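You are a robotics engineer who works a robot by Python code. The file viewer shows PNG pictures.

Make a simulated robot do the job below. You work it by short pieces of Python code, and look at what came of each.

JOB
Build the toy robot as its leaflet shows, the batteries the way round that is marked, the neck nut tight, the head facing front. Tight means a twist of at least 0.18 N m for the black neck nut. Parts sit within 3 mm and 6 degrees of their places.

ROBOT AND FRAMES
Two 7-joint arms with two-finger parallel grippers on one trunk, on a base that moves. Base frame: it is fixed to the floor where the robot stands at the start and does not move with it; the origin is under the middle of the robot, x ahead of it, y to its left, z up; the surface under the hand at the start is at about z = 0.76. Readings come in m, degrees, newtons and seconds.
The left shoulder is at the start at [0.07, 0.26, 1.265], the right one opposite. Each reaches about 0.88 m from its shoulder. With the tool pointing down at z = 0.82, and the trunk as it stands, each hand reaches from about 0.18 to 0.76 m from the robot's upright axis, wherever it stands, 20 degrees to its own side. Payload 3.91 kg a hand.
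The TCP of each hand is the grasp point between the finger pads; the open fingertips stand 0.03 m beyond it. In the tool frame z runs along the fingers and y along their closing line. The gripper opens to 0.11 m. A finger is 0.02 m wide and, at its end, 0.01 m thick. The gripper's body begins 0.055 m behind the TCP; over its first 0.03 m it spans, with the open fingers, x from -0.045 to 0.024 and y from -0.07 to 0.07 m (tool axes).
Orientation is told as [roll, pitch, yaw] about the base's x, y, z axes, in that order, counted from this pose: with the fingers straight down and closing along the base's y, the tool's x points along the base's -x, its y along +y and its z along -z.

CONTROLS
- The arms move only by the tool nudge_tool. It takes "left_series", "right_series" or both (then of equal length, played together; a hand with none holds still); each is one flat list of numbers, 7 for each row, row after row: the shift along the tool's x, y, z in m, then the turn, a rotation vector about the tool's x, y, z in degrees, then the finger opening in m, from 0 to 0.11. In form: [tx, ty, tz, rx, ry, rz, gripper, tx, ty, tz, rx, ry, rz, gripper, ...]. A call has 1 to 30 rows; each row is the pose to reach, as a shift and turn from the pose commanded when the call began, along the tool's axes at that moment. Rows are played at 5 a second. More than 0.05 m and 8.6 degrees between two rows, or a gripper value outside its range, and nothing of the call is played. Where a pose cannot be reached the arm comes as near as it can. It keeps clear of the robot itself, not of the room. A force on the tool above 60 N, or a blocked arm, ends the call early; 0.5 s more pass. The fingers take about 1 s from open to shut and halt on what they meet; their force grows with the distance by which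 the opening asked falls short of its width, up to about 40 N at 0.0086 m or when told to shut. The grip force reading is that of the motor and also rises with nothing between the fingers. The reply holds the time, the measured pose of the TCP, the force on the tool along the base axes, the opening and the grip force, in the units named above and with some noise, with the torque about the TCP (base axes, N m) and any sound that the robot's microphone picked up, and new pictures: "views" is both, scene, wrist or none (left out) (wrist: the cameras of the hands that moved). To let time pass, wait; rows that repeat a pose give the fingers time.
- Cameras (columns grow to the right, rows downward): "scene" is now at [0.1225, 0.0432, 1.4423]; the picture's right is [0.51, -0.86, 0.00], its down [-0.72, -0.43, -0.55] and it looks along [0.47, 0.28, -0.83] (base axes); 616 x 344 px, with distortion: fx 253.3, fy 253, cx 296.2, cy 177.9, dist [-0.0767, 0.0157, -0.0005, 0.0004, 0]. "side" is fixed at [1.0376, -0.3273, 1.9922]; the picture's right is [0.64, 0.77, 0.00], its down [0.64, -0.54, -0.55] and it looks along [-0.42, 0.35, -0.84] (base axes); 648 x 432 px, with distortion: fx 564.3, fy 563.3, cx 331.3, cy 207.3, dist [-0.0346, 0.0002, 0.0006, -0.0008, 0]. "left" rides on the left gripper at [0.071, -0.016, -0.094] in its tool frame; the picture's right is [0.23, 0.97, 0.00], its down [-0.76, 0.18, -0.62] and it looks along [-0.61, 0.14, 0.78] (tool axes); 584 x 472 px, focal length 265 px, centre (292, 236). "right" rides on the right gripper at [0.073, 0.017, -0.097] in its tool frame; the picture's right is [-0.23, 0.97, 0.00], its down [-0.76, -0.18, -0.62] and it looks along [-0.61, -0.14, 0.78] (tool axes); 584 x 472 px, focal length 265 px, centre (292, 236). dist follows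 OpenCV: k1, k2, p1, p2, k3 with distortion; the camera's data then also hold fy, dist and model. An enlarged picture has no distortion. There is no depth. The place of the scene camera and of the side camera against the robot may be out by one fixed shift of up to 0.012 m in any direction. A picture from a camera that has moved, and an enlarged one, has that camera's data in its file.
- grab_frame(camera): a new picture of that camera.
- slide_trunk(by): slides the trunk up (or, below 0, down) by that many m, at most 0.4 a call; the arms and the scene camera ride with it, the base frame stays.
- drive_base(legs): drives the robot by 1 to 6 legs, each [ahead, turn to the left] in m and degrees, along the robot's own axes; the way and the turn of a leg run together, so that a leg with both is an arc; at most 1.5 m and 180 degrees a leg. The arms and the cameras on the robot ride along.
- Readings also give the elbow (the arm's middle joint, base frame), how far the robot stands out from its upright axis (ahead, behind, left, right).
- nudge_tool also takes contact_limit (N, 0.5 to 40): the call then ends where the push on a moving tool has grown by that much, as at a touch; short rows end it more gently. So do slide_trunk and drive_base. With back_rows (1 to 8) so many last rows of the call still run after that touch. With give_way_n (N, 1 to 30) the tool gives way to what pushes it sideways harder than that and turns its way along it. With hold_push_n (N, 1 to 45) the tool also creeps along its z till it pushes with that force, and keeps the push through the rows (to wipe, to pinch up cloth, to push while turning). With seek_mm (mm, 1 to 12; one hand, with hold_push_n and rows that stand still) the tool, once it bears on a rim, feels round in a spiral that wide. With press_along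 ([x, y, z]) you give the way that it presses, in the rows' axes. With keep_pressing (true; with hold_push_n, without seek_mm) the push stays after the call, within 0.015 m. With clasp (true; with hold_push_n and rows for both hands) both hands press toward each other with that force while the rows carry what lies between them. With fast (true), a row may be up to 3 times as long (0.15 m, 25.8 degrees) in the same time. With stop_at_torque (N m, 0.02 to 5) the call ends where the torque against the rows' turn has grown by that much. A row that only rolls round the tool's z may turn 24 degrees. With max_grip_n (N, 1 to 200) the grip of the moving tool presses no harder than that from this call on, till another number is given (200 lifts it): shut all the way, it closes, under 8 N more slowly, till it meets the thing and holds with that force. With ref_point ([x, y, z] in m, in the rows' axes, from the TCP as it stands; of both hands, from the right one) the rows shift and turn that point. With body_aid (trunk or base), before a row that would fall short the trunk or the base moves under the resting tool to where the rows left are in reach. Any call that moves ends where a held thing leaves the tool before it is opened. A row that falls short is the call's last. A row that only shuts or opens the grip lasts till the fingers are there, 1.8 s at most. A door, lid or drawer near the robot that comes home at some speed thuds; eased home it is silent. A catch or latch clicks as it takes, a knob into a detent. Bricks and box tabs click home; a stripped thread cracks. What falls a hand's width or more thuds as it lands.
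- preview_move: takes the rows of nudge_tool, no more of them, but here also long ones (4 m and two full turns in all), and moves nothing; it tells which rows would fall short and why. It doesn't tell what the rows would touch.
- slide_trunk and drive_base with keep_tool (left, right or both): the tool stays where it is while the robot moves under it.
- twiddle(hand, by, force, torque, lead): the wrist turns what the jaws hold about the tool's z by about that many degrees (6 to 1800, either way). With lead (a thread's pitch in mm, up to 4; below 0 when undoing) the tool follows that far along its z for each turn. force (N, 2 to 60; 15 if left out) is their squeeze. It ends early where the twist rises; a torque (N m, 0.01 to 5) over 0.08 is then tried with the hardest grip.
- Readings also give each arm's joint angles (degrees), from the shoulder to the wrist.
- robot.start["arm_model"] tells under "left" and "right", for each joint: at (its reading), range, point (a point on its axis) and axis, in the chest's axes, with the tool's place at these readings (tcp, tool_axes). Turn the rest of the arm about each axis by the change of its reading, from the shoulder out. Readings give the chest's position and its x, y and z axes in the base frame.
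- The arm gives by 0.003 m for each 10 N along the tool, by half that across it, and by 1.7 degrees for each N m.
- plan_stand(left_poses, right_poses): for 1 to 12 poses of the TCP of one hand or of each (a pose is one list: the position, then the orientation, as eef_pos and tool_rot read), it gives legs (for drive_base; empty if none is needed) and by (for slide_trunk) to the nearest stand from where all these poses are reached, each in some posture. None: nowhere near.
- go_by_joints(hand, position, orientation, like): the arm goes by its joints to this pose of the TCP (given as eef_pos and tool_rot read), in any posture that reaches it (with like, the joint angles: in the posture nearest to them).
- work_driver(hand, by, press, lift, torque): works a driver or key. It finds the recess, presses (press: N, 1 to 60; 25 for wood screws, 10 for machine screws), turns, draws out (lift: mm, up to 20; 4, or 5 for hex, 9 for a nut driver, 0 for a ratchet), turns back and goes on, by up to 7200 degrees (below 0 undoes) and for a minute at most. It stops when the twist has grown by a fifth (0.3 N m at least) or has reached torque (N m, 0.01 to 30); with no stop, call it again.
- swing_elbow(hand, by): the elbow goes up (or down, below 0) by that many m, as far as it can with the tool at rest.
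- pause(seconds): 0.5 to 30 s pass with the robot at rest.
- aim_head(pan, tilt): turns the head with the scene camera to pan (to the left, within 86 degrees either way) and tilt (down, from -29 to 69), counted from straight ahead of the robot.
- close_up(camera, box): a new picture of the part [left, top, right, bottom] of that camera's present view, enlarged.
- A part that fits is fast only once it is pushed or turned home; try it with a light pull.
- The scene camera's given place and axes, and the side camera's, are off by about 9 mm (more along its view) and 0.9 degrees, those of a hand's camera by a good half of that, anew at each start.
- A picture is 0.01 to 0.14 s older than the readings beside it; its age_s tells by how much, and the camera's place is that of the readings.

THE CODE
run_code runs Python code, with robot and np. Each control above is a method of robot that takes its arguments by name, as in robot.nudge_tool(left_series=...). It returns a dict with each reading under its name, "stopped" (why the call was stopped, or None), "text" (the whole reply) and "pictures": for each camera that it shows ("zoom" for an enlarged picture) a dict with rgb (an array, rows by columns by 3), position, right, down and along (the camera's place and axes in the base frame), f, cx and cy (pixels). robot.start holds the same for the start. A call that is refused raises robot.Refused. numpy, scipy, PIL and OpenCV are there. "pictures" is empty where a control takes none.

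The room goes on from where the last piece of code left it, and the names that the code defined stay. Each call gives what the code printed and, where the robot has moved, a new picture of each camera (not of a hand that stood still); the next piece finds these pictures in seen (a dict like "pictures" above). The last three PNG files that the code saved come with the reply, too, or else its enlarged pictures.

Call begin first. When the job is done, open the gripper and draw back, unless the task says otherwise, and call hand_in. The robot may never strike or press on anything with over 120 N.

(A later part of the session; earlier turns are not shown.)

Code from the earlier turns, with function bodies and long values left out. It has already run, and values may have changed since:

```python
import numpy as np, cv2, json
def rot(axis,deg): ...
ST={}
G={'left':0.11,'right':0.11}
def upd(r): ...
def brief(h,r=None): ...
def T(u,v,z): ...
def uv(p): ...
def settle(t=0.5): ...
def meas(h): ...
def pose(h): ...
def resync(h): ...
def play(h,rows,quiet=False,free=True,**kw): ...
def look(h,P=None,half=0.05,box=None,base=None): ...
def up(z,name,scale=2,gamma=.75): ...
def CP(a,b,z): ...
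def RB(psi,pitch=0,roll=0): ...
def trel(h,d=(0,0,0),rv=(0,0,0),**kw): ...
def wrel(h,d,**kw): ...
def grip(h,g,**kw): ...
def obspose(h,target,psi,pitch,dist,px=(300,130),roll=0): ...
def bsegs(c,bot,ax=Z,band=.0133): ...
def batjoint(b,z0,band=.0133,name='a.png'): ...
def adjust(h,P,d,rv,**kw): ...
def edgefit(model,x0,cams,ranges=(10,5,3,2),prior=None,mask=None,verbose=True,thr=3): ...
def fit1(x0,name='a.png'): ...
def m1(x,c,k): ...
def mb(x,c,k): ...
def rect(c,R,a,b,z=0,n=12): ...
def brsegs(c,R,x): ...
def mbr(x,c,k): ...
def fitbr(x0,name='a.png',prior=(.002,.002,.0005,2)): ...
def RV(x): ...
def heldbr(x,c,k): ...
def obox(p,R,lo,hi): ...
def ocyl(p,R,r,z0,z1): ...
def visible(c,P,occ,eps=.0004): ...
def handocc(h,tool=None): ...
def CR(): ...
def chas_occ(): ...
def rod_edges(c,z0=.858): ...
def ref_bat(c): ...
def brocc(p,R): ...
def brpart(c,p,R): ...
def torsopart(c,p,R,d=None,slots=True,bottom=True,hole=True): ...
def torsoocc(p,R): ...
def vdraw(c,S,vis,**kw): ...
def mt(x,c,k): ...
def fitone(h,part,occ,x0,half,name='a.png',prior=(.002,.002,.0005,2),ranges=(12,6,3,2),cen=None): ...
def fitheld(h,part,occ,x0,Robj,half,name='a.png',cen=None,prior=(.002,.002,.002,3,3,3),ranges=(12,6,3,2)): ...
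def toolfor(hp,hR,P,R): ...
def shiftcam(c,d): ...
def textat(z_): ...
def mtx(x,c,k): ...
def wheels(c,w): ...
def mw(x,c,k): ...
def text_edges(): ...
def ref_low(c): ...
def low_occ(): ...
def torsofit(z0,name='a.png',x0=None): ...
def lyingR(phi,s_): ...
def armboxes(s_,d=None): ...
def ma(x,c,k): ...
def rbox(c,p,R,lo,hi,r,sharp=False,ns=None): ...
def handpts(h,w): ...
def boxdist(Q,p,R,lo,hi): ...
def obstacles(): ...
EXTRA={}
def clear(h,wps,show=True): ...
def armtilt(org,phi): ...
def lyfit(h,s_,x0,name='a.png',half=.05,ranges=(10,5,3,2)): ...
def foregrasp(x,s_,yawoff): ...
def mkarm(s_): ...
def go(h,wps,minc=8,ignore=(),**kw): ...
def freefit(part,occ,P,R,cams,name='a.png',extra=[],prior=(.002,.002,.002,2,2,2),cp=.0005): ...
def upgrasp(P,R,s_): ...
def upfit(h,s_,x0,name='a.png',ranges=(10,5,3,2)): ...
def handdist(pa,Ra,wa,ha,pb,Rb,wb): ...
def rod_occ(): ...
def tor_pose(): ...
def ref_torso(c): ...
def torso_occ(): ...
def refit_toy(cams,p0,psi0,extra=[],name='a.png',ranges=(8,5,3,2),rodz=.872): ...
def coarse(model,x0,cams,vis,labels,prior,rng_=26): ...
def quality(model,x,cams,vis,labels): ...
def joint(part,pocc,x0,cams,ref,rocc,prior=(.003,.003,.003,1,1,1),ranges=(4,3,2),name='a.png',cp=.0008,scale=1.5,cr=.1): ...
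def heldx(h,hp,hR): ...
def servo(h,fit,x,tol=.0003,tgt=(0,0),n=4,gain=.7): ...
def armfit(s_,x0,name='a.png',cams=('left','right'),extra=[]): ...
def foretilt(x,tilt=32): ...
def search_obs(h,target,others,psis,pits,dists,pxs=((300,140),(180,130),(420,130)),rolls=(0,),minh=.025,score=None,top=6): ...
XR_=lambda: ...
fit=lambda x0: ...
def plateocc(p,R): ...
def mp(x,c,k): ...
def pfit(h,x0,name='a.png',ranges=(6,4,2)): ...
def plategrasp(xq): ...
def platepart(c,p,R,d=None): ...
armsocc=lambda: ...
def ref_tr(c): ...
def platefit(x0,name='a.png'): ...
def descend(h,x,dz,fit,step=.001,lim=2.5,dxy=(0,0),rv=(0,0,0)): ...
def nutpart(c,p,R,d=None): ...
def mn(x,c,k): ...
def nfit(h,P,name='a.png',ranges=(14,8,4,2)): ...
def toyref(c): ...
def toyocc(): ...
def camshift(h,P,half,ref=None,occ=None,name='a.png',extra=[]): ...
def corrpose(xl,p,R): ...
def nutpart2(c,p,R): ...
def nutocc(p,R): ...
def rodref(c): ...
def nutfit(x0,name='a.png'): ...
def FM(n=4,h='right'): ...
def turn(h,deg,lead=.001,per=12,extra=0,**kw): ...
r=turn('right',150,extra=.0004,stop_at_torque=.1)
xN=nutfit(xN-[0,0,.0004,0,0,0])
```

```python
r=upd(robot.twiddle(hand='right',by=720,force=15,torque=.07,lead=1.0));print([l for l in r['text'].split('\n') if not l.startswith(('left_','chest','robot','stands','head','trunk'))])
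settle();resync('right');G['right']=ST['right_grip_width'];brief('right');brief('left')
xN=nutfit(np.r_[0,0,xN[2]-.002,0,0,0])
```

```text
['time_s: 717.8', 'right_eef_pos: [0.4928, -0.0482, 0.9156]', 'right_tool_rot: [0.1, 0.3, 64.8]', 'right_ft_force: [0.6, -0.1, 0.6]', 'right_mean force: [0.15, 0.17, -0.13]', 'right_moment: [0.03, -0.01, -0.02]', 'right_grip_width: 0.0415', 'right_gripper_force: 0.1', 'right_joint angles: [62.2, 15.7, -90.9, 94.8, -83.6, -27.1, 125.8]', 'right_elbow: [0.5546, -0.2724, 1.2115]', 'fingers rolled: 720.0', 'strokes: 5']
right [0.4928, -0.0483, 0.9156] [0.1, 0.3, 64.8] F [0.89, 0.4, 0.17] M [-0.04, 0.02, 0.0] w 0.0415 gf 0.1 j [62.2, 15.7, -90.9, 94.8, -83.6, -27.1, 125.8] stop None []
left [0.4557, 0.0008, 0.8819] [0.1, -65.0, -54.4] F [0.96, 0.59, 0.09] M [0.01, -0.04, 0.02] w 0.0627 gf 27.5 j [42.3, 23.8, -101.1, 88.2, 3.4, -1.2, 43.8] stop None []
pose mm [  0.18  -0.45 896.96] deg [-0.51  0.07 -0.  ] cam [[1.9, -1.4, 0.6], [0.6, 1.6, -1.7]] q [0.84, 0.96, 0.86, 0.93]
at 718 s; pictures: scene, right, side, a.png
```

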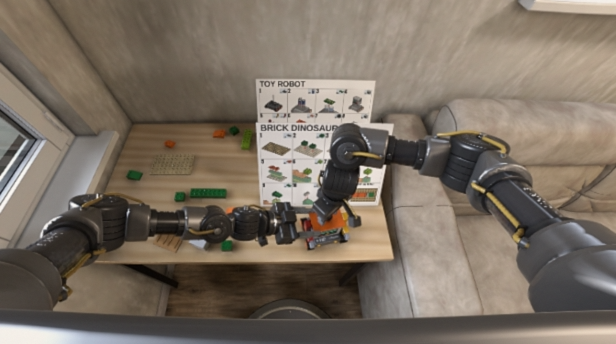

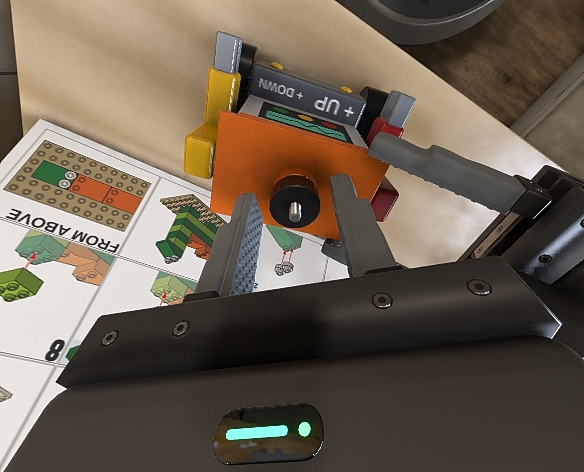

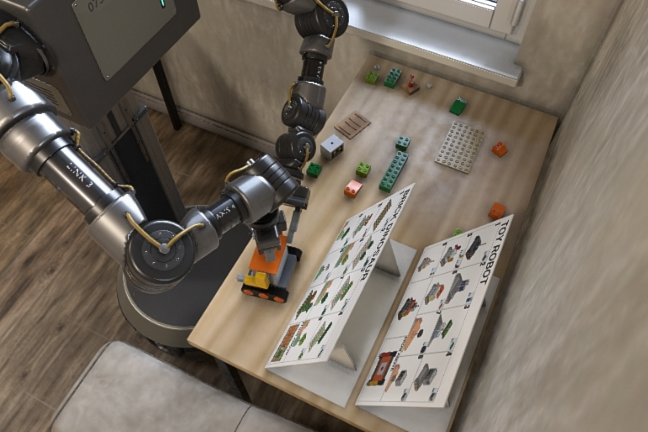

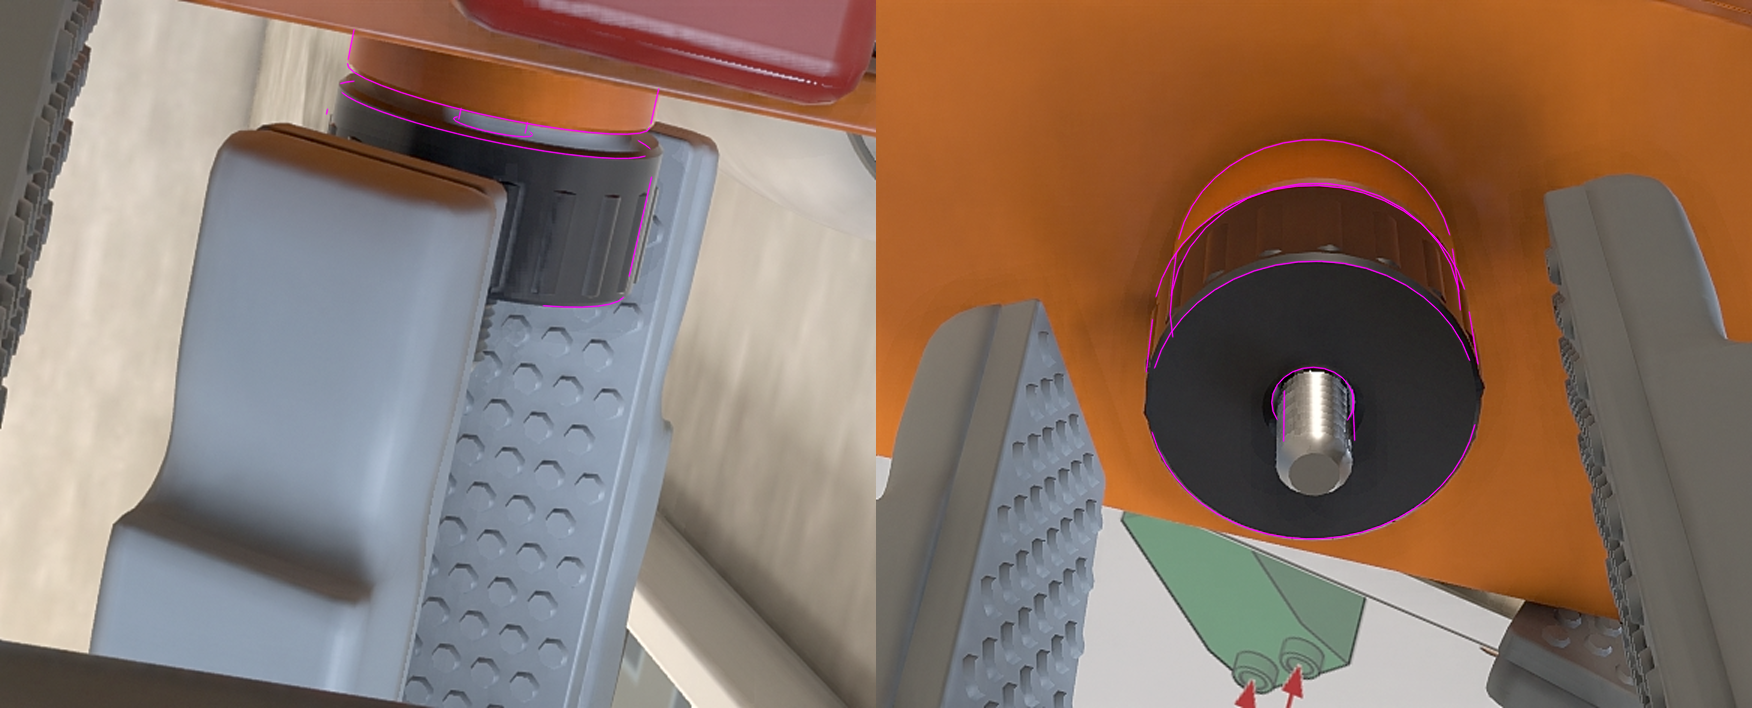

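```python
r=upd(robot.swing_elbow(hand='right',by=.08));settle();brief('right')
def tw(by,**kw):
    r=upd(robot.twiddle(hand='right',by=by,**kw));print([l for l in r['text'].split('\n') if not l.startswith(('left_','right_','chest','robot','stands','head','trunk'))],r['stopped'])
    settle();resync('right');G['right']=ST['right_grip_width'];brief('right');brief('left');return r
def nutintool():
    pt,Rt=meas('right');P_,v=nfit('right',CP(0,0,xN[2]),name='b.png');return v['tool'][1].T@(P_-v['tool'][0])
e=nutintool()
```

```text
right [0.4916, -0.0489, 0.9152] [0.1, 0.3, 64.8] F [-0.19, -0.02, -0.28] M [-0.01, -0.01, 0.01] w 0.0415 gf 0.0 j [78.6, 11.4, -118.1, 98.9, -61.6, -15.3, 134.3] stop None []
fit [ 0.4919 -0.0479  0.8946] med px 0.48 n 116
 in tool [-0.4  -0.27 20.39]
at 720 s; pictures: scene, side, b.png
```

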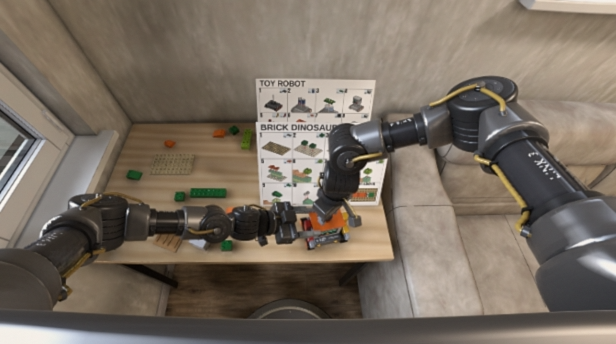

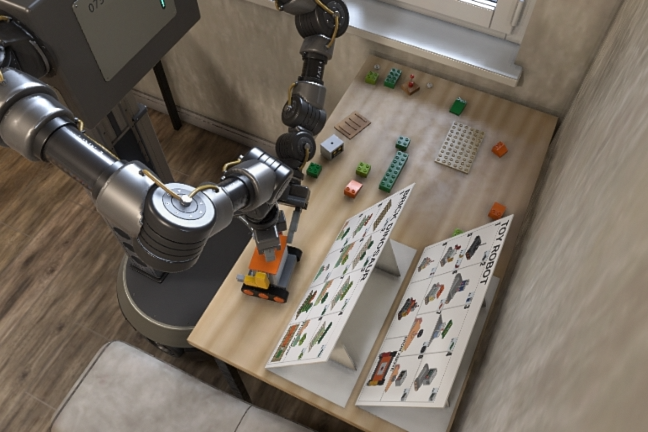

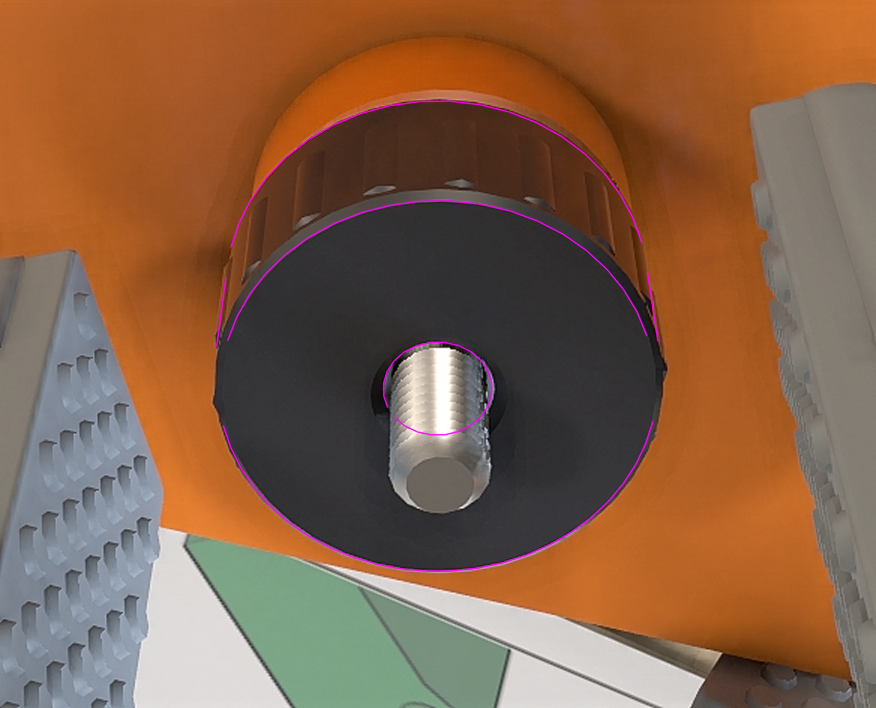

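```python
r=tw(900,force=15,torque=.07,lead=1.0)
xN=nutfit(np.r_[0,0,.8952,0,0,0])
```

```text
['time_s: 768.4', 'fingers rolled: 509.0', 'strokes: 5', 'stopped: the twist at the wrist rose to the torque asked for'] the twist at the wrist rose to the torque asked for
right [0.4928, -0.051, 0.9138] [0.5, 0.0, 146.0] F [0.26, -0.04, -0.34] M [0.01, 0.04, 0.0] w 0.0417 gf 0.1 j [67.5, 15.0, -99.6, 96.2, -77.3, -22.9, 47.3] stop None []
left [0.4558, 0.0006, 0.8816] [0.1, -65.1, -54.5] F [0.21, -0.09, 0.24] M [-0.02, -0.18, 0.03] w 0.0627 gf 27.7 j [42.5, 23.9, -101.1, 88.6, 3.3, -1.5, 43.9] stop None []
pose mm [  0.52   0.19 895.82] deg [-0.12 -0.1   0.  ] cam [[1.0, -0.5, 0.2], [0.7, -1.1, -2.0]] q [0.76, 0.96, 0.7, 0.91]
at 769 s; pictures: scene, right, side, a.png
```

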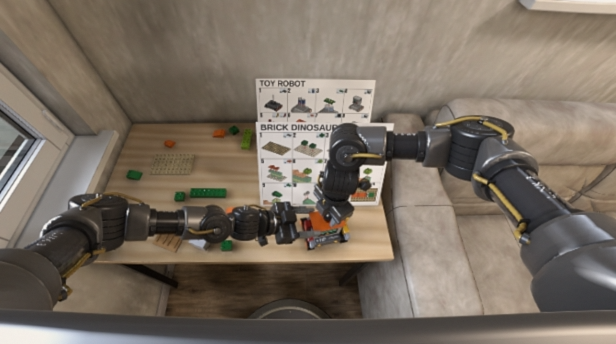

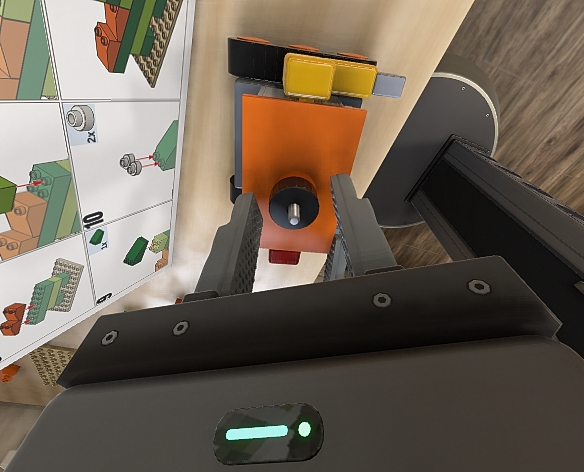

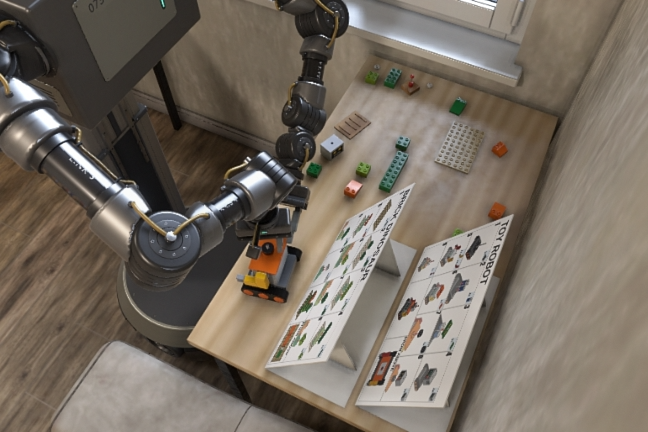

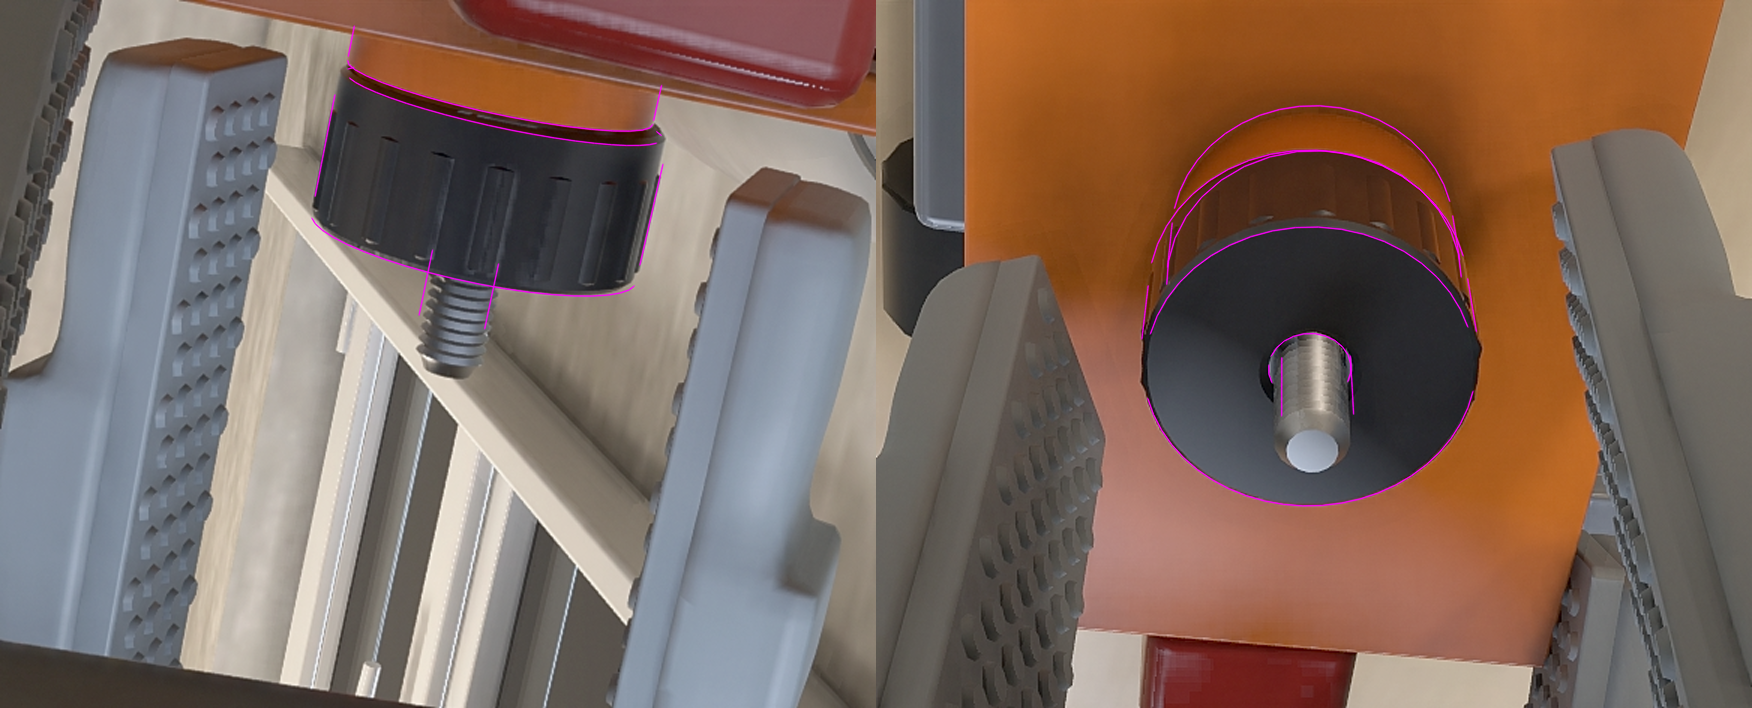

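```python
e=nutintool()
print('zero',FM(6))
if np.hypot(e[0],e[1])>.0004: trel('right',(e[0],e[1],0),check=False,free=False,quiet=True);settle();e=nutintool()
grip('right',0,max_grip_n=200);print('gripped',FM(4))
tot=0
for i in range(8):
    r=turn('right',6,per=2,quiet=True,stop_at_torque=.2);tot+=6
    F,M=FM(3);print(tot,F,M,ST['right_tool_rot'],'L',ST['left_moment'],r['stopped'])
    if M[2]>.16 or r['stopped']: break
```

```text
fit [ 0.4917 -0.0498  0.8937] med px 0.39 n 121
 in tool [-0.66 -0.68 19.66]
zero (array([-0.09,  0.02,  0.07]), array([-0.005,  0.003, -0.002]))
fit [ 0.4909 -0.0496  0.8934] med px 0.4 n 122
 in tool [-0.36  0.68 20.37]
right [0.4915, -0.0485, 0.9136] [0.5, 0.0, 146.0] F [-1.36, -0.68, 0.36] M [0.01, -0.02, 0.01] w 0.0262 gf 39.6 j [68.7, 14.7, -101.4, 96.3, -75.9, -21.9, 47.8] stop None ["right joints allow a turn about the tool's z of: [120.0, -230.0]"]
gripped (array([-2.15, -1.35,  0.58]), array([-0.02 ,  0.012,  0.03 ]))
6 [-2.4  -1.55  1.31] [ 0.02  -0.017  0.043] [0.5, 0.1, 140.4] L [0.07, 0.02, 0.01] None
12 [-1.04 -0.77  0.76] [ 0.003 -0.027  0.027] [0.6, 0.2, 134.1] L [0.07, 0.12, -0.12] None
18 [-1.37 -0.51  0.58] [-0.007 -0.03   0.053] [0.6, 0.2, 128.0] L [0.13, 0.02, 0.0] None
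24 [-1.93  1.94  0.37] [-0.063  0.047  0.033] [0.7, 0.1, 122.2] L [0.05, -0.03, -0.02] None
30 [-1.21  2.51  0.9 ] [-0.01   0.237  0.073] [0.6, 0.2, 116.0] L [0.09, -0.04, -0.12] None
36 [-0.78 -0.48  0.77] [0.007 0.007 0.093] [0.5, 0.4, 110.1] L [-0.03, 0.05, -0.14] None
42 [ 0.02 -0.57  0.93] [-0.037  0.197  0.067] [0.5, 0.3, 104.1] L [0.12, -0.04, -0.01] None
48 [-1.31 -0.63  0.69] [-0.007 -0.013  0.073] [0.5, 0.5, 98.3] L [0.1, 0.02, -0.05] None
at 796 s; pictures: scene, right, side, b.png
```

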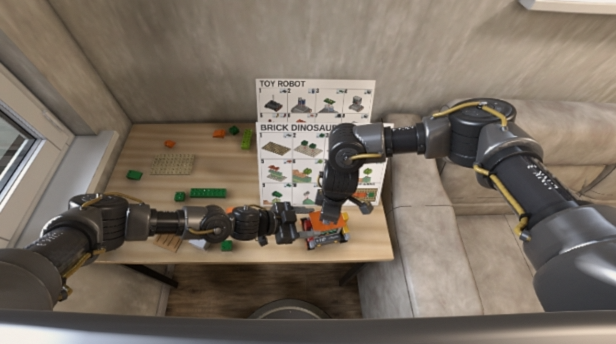

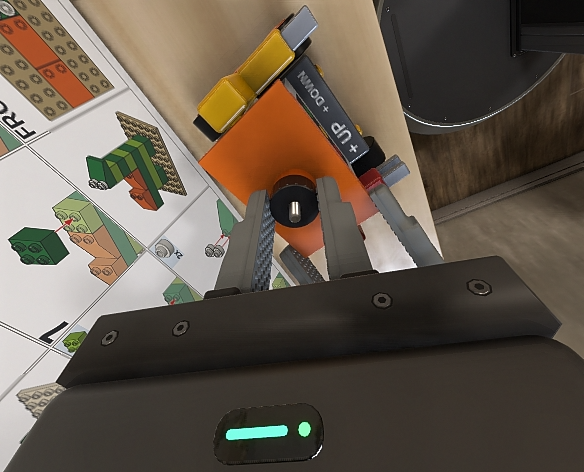

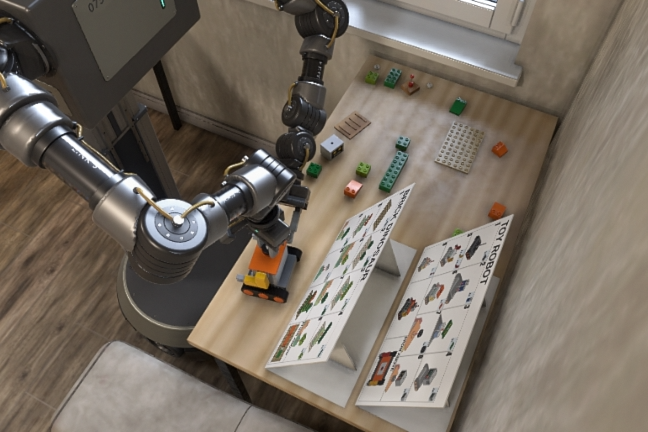

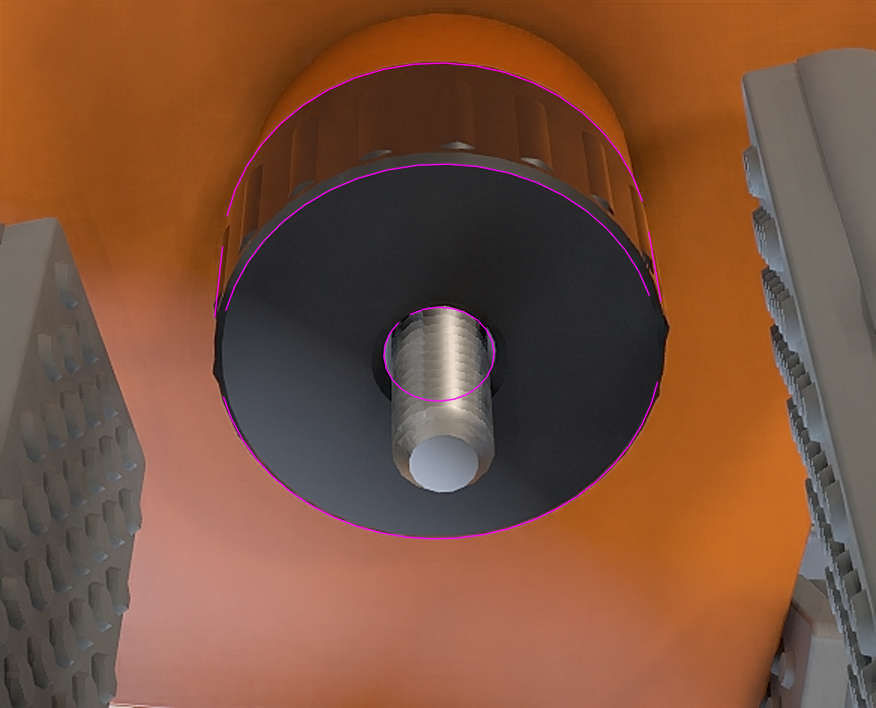

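```python
for i in range(6):
    r=turn('right',10,per=2.5,quiet=True,stop_at_torque=.2);tot+=10;m0=r['right_moment'][2]
    F,M=FM(3);print(tot,F,M,m0,ST['right_tool_rot'],'L',ST['left_moment'],r['stopped'],ST['right_joint angles'][4:])
    if M[2]>.2 or r['stopped']: break
z=look('left',CP(0,0,.885),.02);up(z,'a.png',scale=1.5)
```

```text
58 [-1.26 -0.61  0.9 ] [-0.003 -0.02   0.097] 0.21 [0.4, 0.5, 88.3] L [0.05, 0.12, -0.13] None [-71.4, -19.6, 106.7]
68 [-1.49 -1.11  0.95] [ 0.013 -0.023  0.093] 0.18 [0.3, 0.5, 78.1] L [-0.05, -0.18, 0.03] None [-69.1, -18.5, 117.8]
78 [-1.71 -1.1   0.95] [0.003 0.027 0.087] 0.21 [0.2, 0.6, 68.2] L [-0.09, -0.05, -0.08] None [-70.5, -19.1, 127.1]
88 [-1.49 -0.6   0.57] [-0.02  -0.013  0.097] 0.23 [0.1, 0.6, 58.3] L [0.0, 0.07, -0.11] None [-71.9, -19.8, 136.6]
98 [-1.59 -0.86  0.63] [-0.023 -0.037  0.12 ] 0.25 [-0.1, 0.6, 48.1] L [0.07, 0.06, -0.15] None [-73.2, -20.6, 146.3]
108 [-1.32 -0.95  0.66] [ 0.03  -0.02   0.083] 0.25 [-0.2, 0.4, 38.4] L [-0.01, -0.11, 0.01] None [-70.4, -19.4, 156.8]
at 815 s; pictures: scene, right, side, a.png
```

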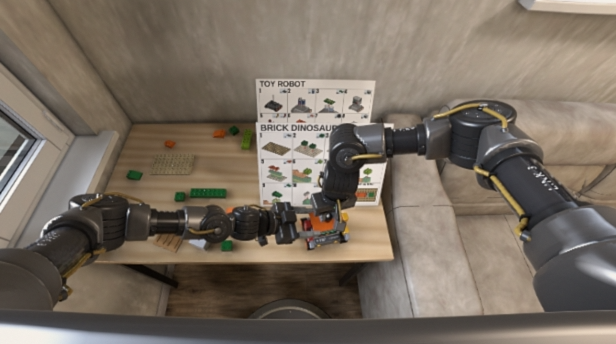

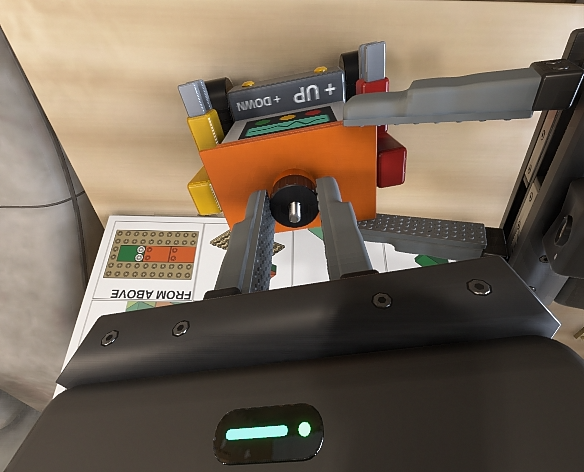

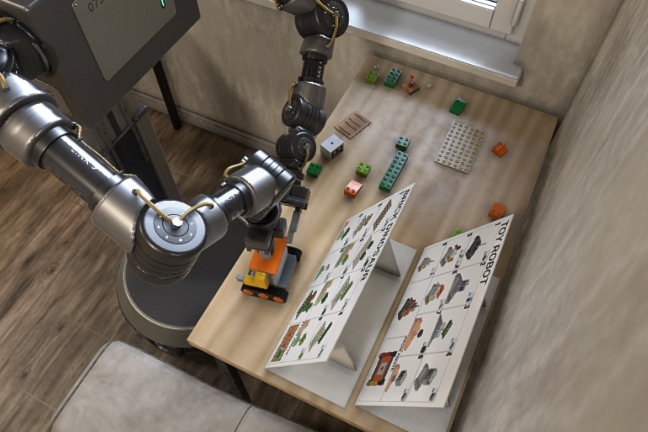

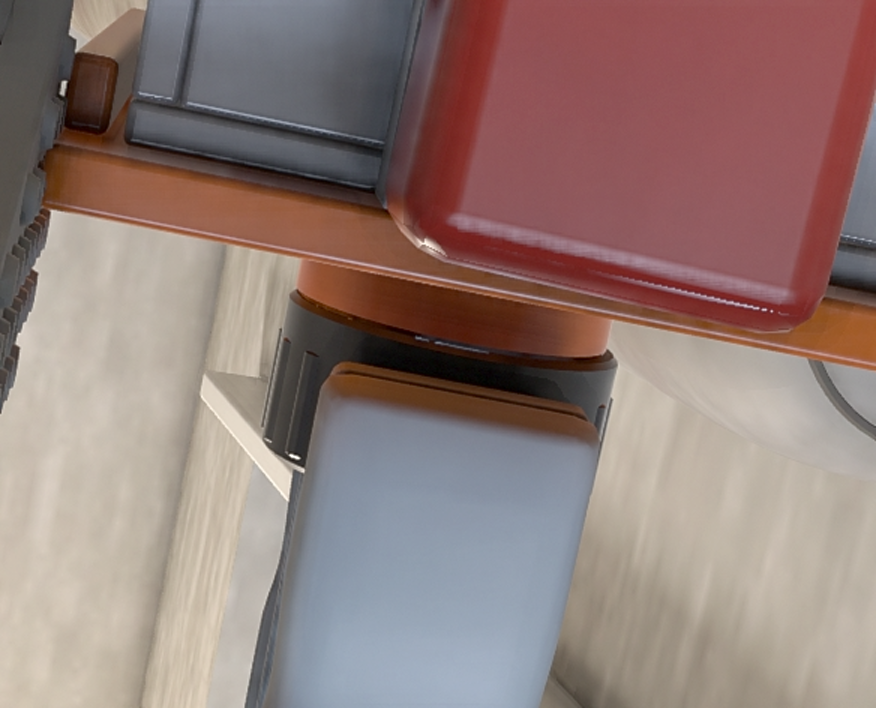

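```python
e=nutintool()
grip('right',.04);settle();e=nutintool() if False else e
r=turn('right',-110,lead=0,per=12,quiet=True);settle()
P_,v=nfit('right',CP(0,0,xN[2]),name='c.png');e=v['tool'][1].T@(P_-v['tool'][0]);brief('right')
```

```text
fit [ 0.4924 -0.0495  0.8934] med px 0.63 n 81
 in tool [ 0.04 -0.13 20.45]
right [0.4926, -0.0488, 0.9141] [-0.3, 0.6, 38.1] F [-0.17, -0.2, 0.33] M [0.02, 0.05, 0.01] w 0.0403 gf 0.0 j [72.2, 13.6, -107.7, 96.8, -70.7, -19.3, 157.3] stop None ["right joints allow a turn about the tool's z of: [20.0, -340.0]"]
fit [ 0.4912 -0.0497  0.894 ] med px 0.5 n 119
 in tool [-0.48  0.66 19.9 ]
right [0.4926, -0.0483, 0.9138] [0.6, 0.0, 148.0] F [0.22, -0.13, 0.17] M [0.0, 0.03, 0.01] w 0.0403 gf 0.1 j [81.8, 9.3, -123.5, 99.4, -57.0, -12.9, 53.3] stop None []
at 820 s; pictures: scene, right, side, b.png, c.png
```

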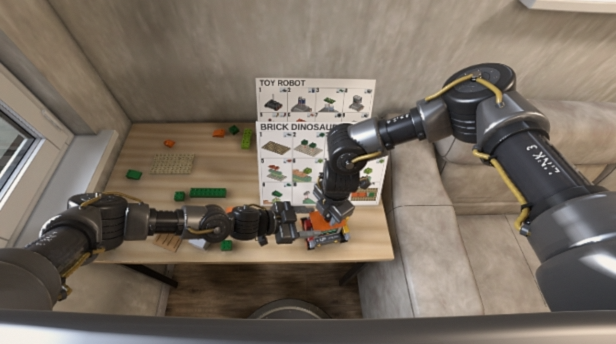

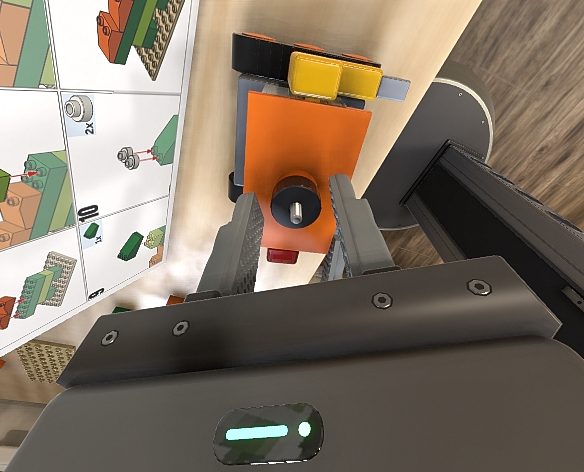

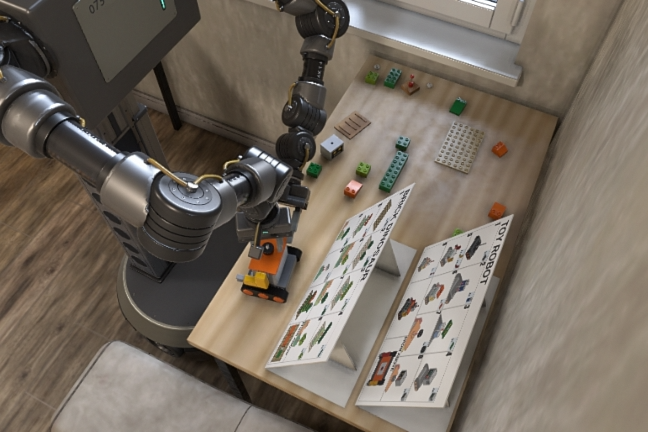

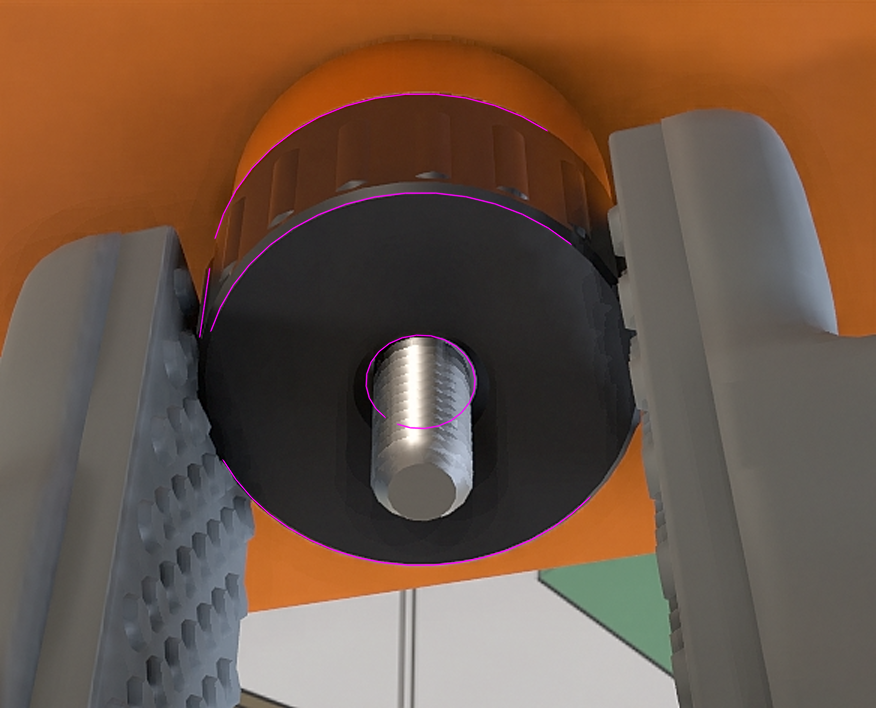

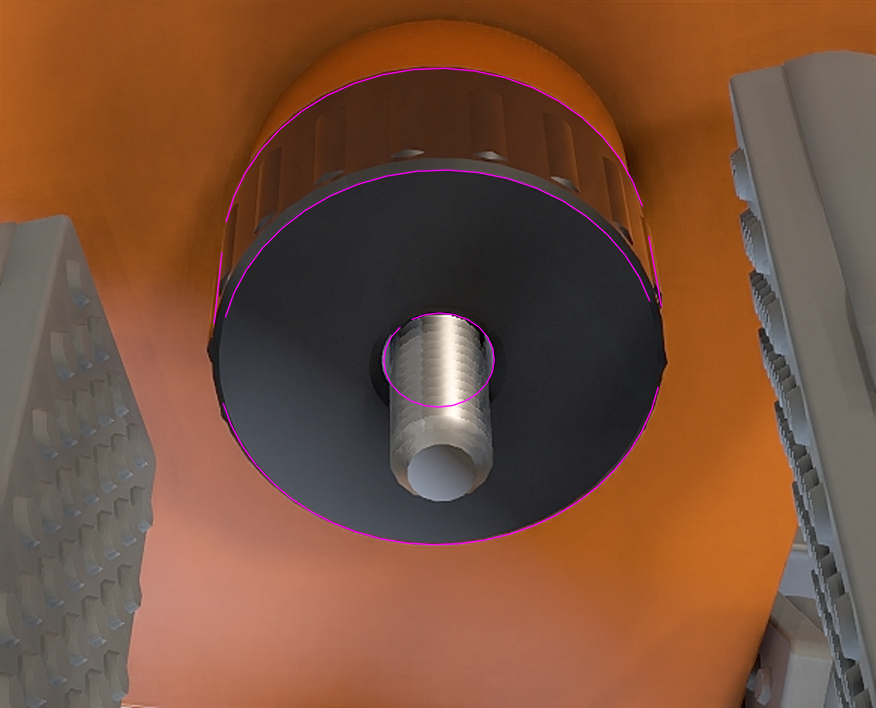

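```python
trel('right',(e[0]*.6,e[1]*.8,0),check=False,free=False,quiet=True);settle()
grip('right',0,max_grip_n=200);print('gripped',FM(3))
log=[]
for i in range(6):
    r=turn('right',6,per=2,quiet=True,stop_at_torque=.32);tot+=6;m0=r['right_moment'][2];log.append(m0)
    print(tot,m0,r['right_tool_rot'],r['right_ft_force'],'L',r['left_moment'],r['stopped'],[l for l in r['text'].split('\n') if 'sound' in l.lower() or 'crack' in l.lower()])
    if r['stopped'] or (len(log)>=3 and np.mean(log[-3:])>=.28): break
for i in range(4): settle();print(ST['right_moment'])
```

```text
right [0.4924, -0.0487, 0.9132] [0.7, -0.1, 148.0] F [-0.01, 0.05, 0.41] M [-0.01, -0.03, 0.04] w 0.0261 gf 40.1 j [81.7, 9.3, -123.5, 99.5, -57.0, -13.0, 53.4] stop None ["right joints allow a turn about the tool's z of: [130.0, -230.0]"]
gripped (array([ 0.13, -0.1 ,  0.26]), array([ 0.023, -0.01 , -0.01 ]))
114 0.28 [0.7, 0.1, 142.5] [-1.3, -1.4, 0.0] L [0.01, -0.06, -0.17] None []
120 0.14 [0.6, 0.1, 136.5] [-0.4, -0.6, -2.6] L [0.2, -0.06, -0.13] None []
126 0.33 [0.6, 0.1, 130.7] [-1.3, -0.9, -3.2] L [0.04, 0.07, -0.23] None []
132 0.29 [0.4, 0.3, 124.8] [-1.9, -0.5, -4.1] L [-0.04, 0.03, -0.15] None []
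138 0.32 [0.5, 0.3, 119.0] [-1.8, -1.4, -3.0] L [0.02, 0.03, -0.2] None []
[0.1, -0.07, 0.24]
[0.07, -0.07, 0.21]
[-0.03, 0.0, 0.17]
[0.04, -0.07, 0.15]
at 831 s; pictures: scene, right, side
```

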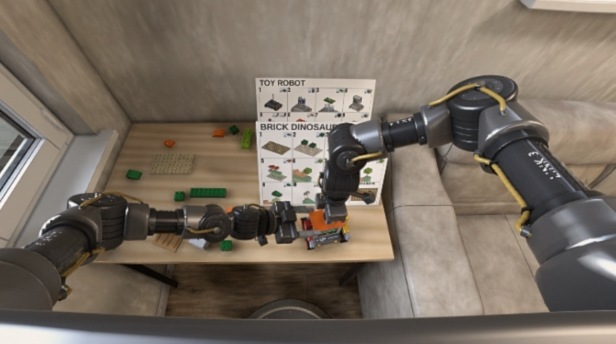

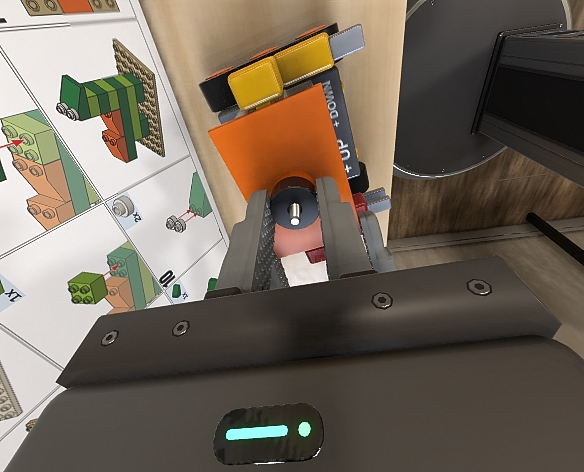

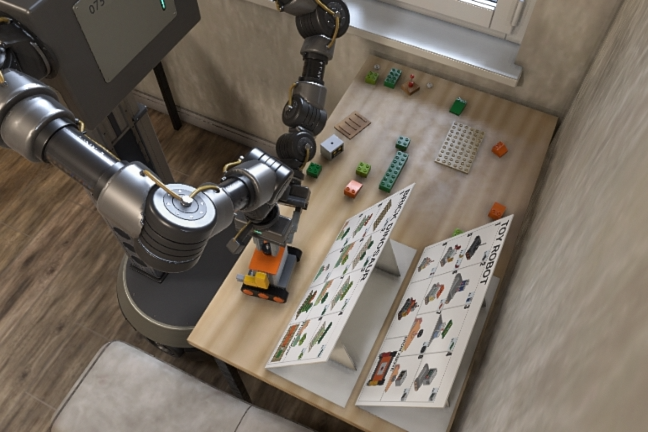

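```python
grip('right',.042);settle()
wrel('right',(0,0,.05),step=.01);settle()
z=look('left',CP(0,0,.885),.022);up(z,'b.png',scale=1.5)
grip('left',.08);settle()
trel('left',(0,0,-.05),step=.01);settle()
xl,v=camshift('left',CP(0,.04,.86),.06,extra=nutocc(CP(0,0,.895),np.eye(3)))
xr,v=camshift('right',CP(0,0,.87),.07,name='c.png',extra=nutocc(CP(0,0,.895),np.eye(3)))
```

```text
right [0.491, -0.0499, 0.9143] [0.5, 0.2, 117.9] F [-0.45, -0.32, -0.86] M [0.0, -0.01, -0.03] w 0.0417 gf 0.0 j [78.7, 11.2, -118.1, 98.9, -61.9, -15.0, 81.5] stop None ["right joints allow a turn about the tool's z of: [100.0, -260.0]"]
right [0.4907, -0.0497, 0.9643] [0.5, 0.2, 117.9] F [-0.1, -0.1, 0.3] M [0.01, -0.02, 0.01] w 0.0417 gf 0.1 j [84.1, 12.1, -116.0, 105.3, -65.2, -12.1, 86.7] stop None ["right joints allow a turn about the tool's z of: [90.0, -270.0]"]
left [0.4556, 0.0002, 0.8825] [0.1, -65.1, -54.6] F [-0.31, 0.01, -0.93] M [-0.03, -0.01, 0.01] w 0.0799 gf 0.1 j [42.5, 23.9, -101.1, 88.5, 3.2, -1.3, 43.9] stop None ["left joints allow a turn about the tool's z of: [240.0, -180.0]"]
left [0.4303, 0.0374, 0.9029] [0.3, -65.1, -54.7] F [0.0, 0.4, -0.6] M [-0.02, 0.0, -0.04] w 0.0799 gf 0.1 j [43.4, 31.6, -100.7, 96.6, 2.4, -1.8, 43.1] stop None ["left joints allow a turn about the tool's z of: [230.0, -140.0]"]
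fit [ 0.0001 -0.0007 -0.0007  0.1019 -0.177  -0.9127] med px 0.51 n 291
fit [-0.0003  0.0003 -0.0015 -0.0822 -0.0323 -0.5792] med px 0.61 n 231
at 838 s; pictures: scene, right, left, side, b.png, a.png, c.png
```

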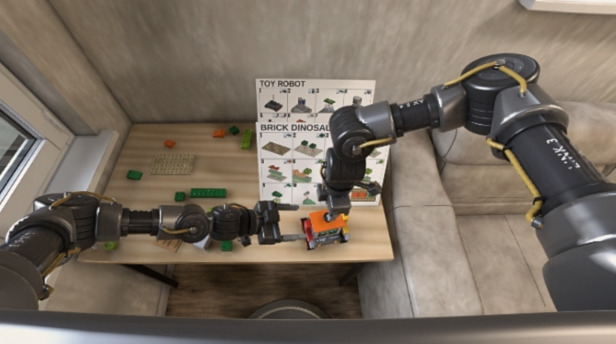

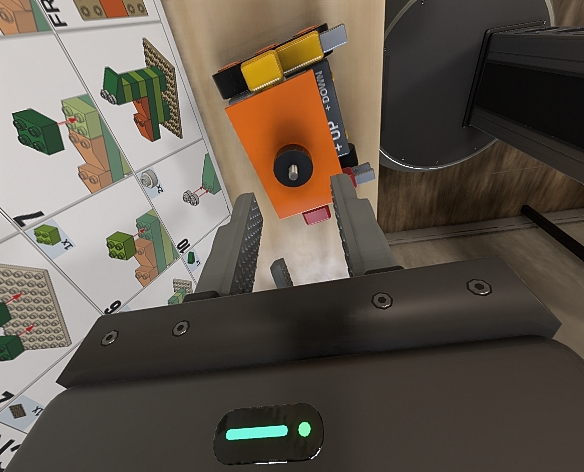

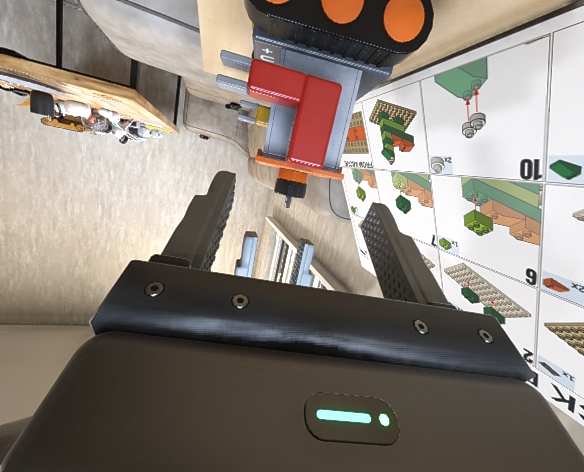

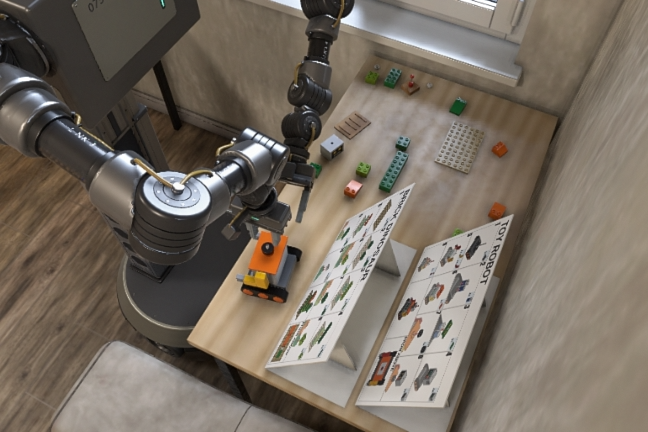

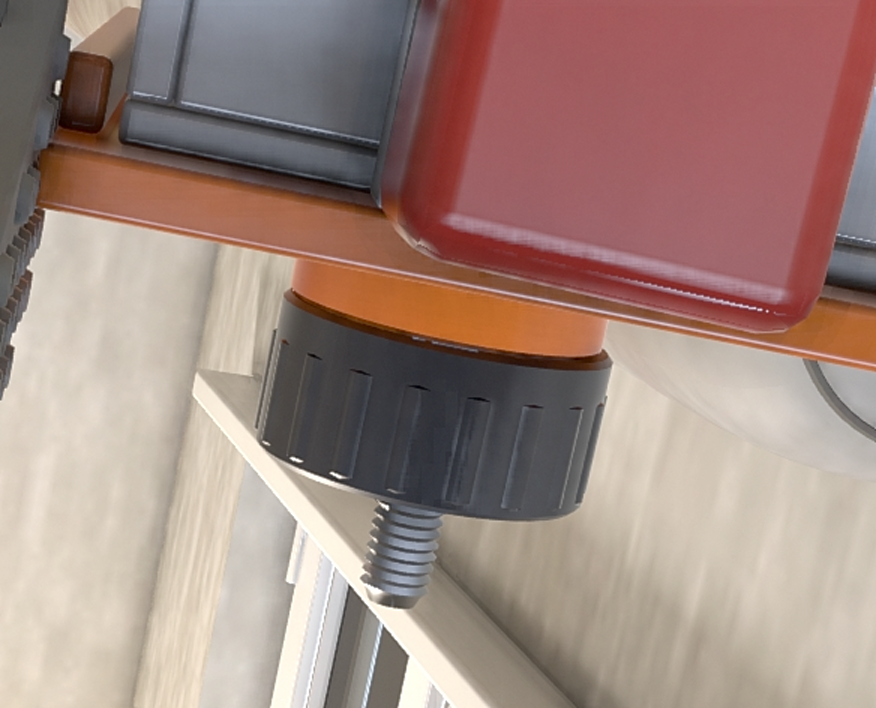

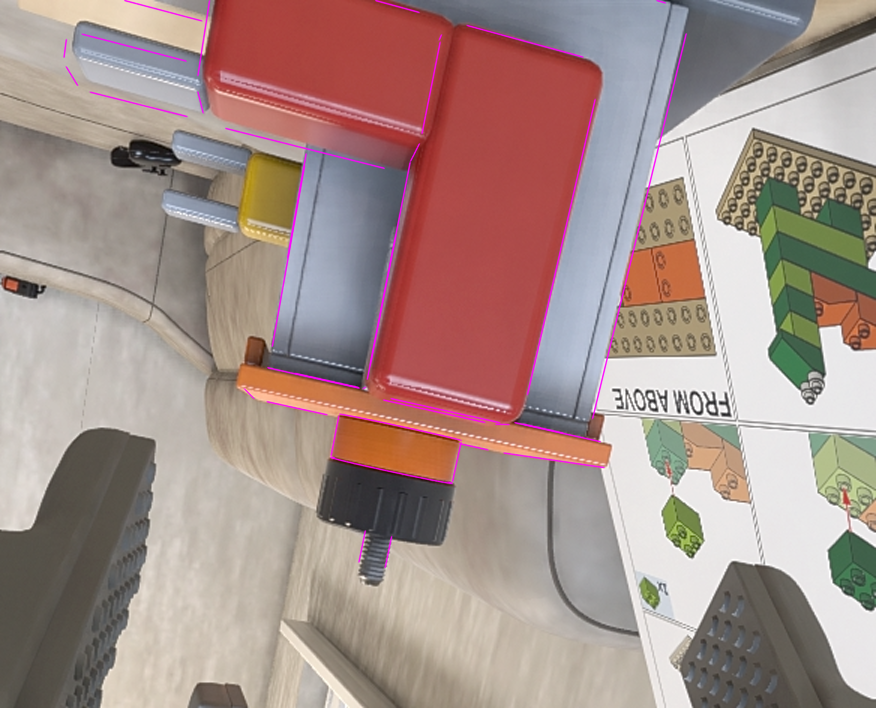

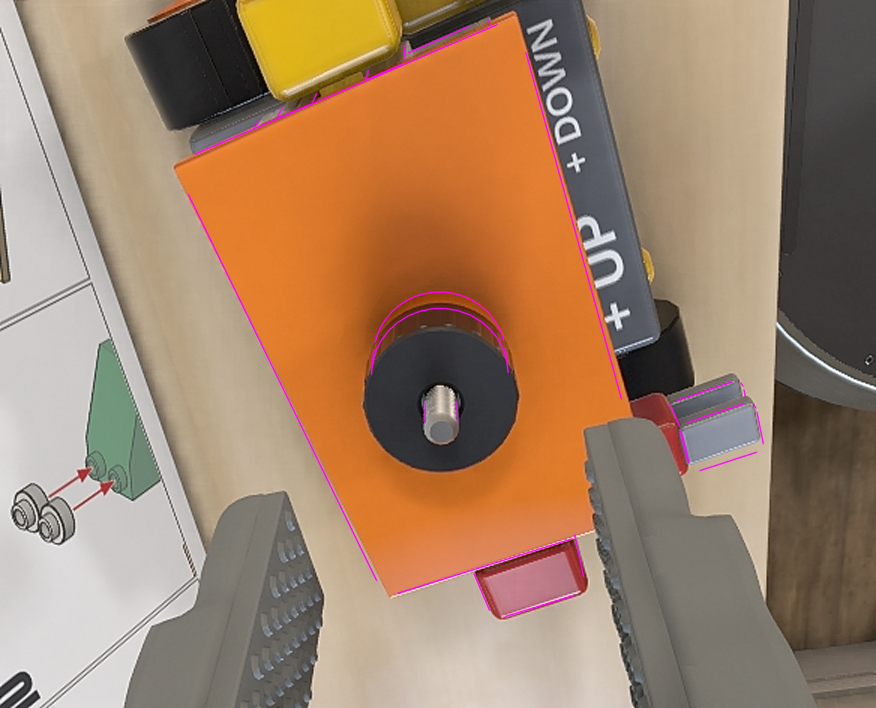

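```python
EXTRA['boss']=(CP(0,0,0),CR(),(-.014,-.014,.87),(.014,.014,.896))
p,R=pose('right');go('right',[(p+[0,0,.03],R,None),(T(.42,-.42,1.02),RB(90,-20),.06)]);settle()
p,R=pose('left');HC=T(.382,.166,.80)
pO,RO=obspose('left',HC-[0,0,.02],-100,-10,.20,px=(300,130))
print(uv(pO))
go('left',[(p+[0,0,.05]-.03*R[:,2],R,None),(pO,RO,.08)]);settle()
zH1=look('left',HC-[0,0,.015],.045);up(zH1,'a.png')
```

```text
clear mm {}
right [0.5568, -0.2055, 1.0229] [-0.3, -19.8, 90.2] F [-0.6, -0.2, 0.5] M [-0.03, -0.04, 0.0] w 0.0598 gf 0.1 j [87.8, 55.6, -113.4, 123.0, -48.8, -13.0, 82.7] stop None ["right joints allow a turn about the tool's z of: [90.0, -250.0]"]
[0.3818 0.1545 0.8671]
clear mm {}
left [0.2818, 0.2991, 0.8663] [-0.3, -10.3, -99.9] F [-0.7, 0.7, 0.3] M [-0.05, 0.02, 0.03] w 0.0799 gf 0.1 j [72.0, 45.0, -122.2, 105.2, -44.6, -13.5, 21.4] stop None ["left joints allow a turn about the tool's z of: [200.0, -150.0]"]
at 844 s; pictures: scene, right, left, side, a.png
```

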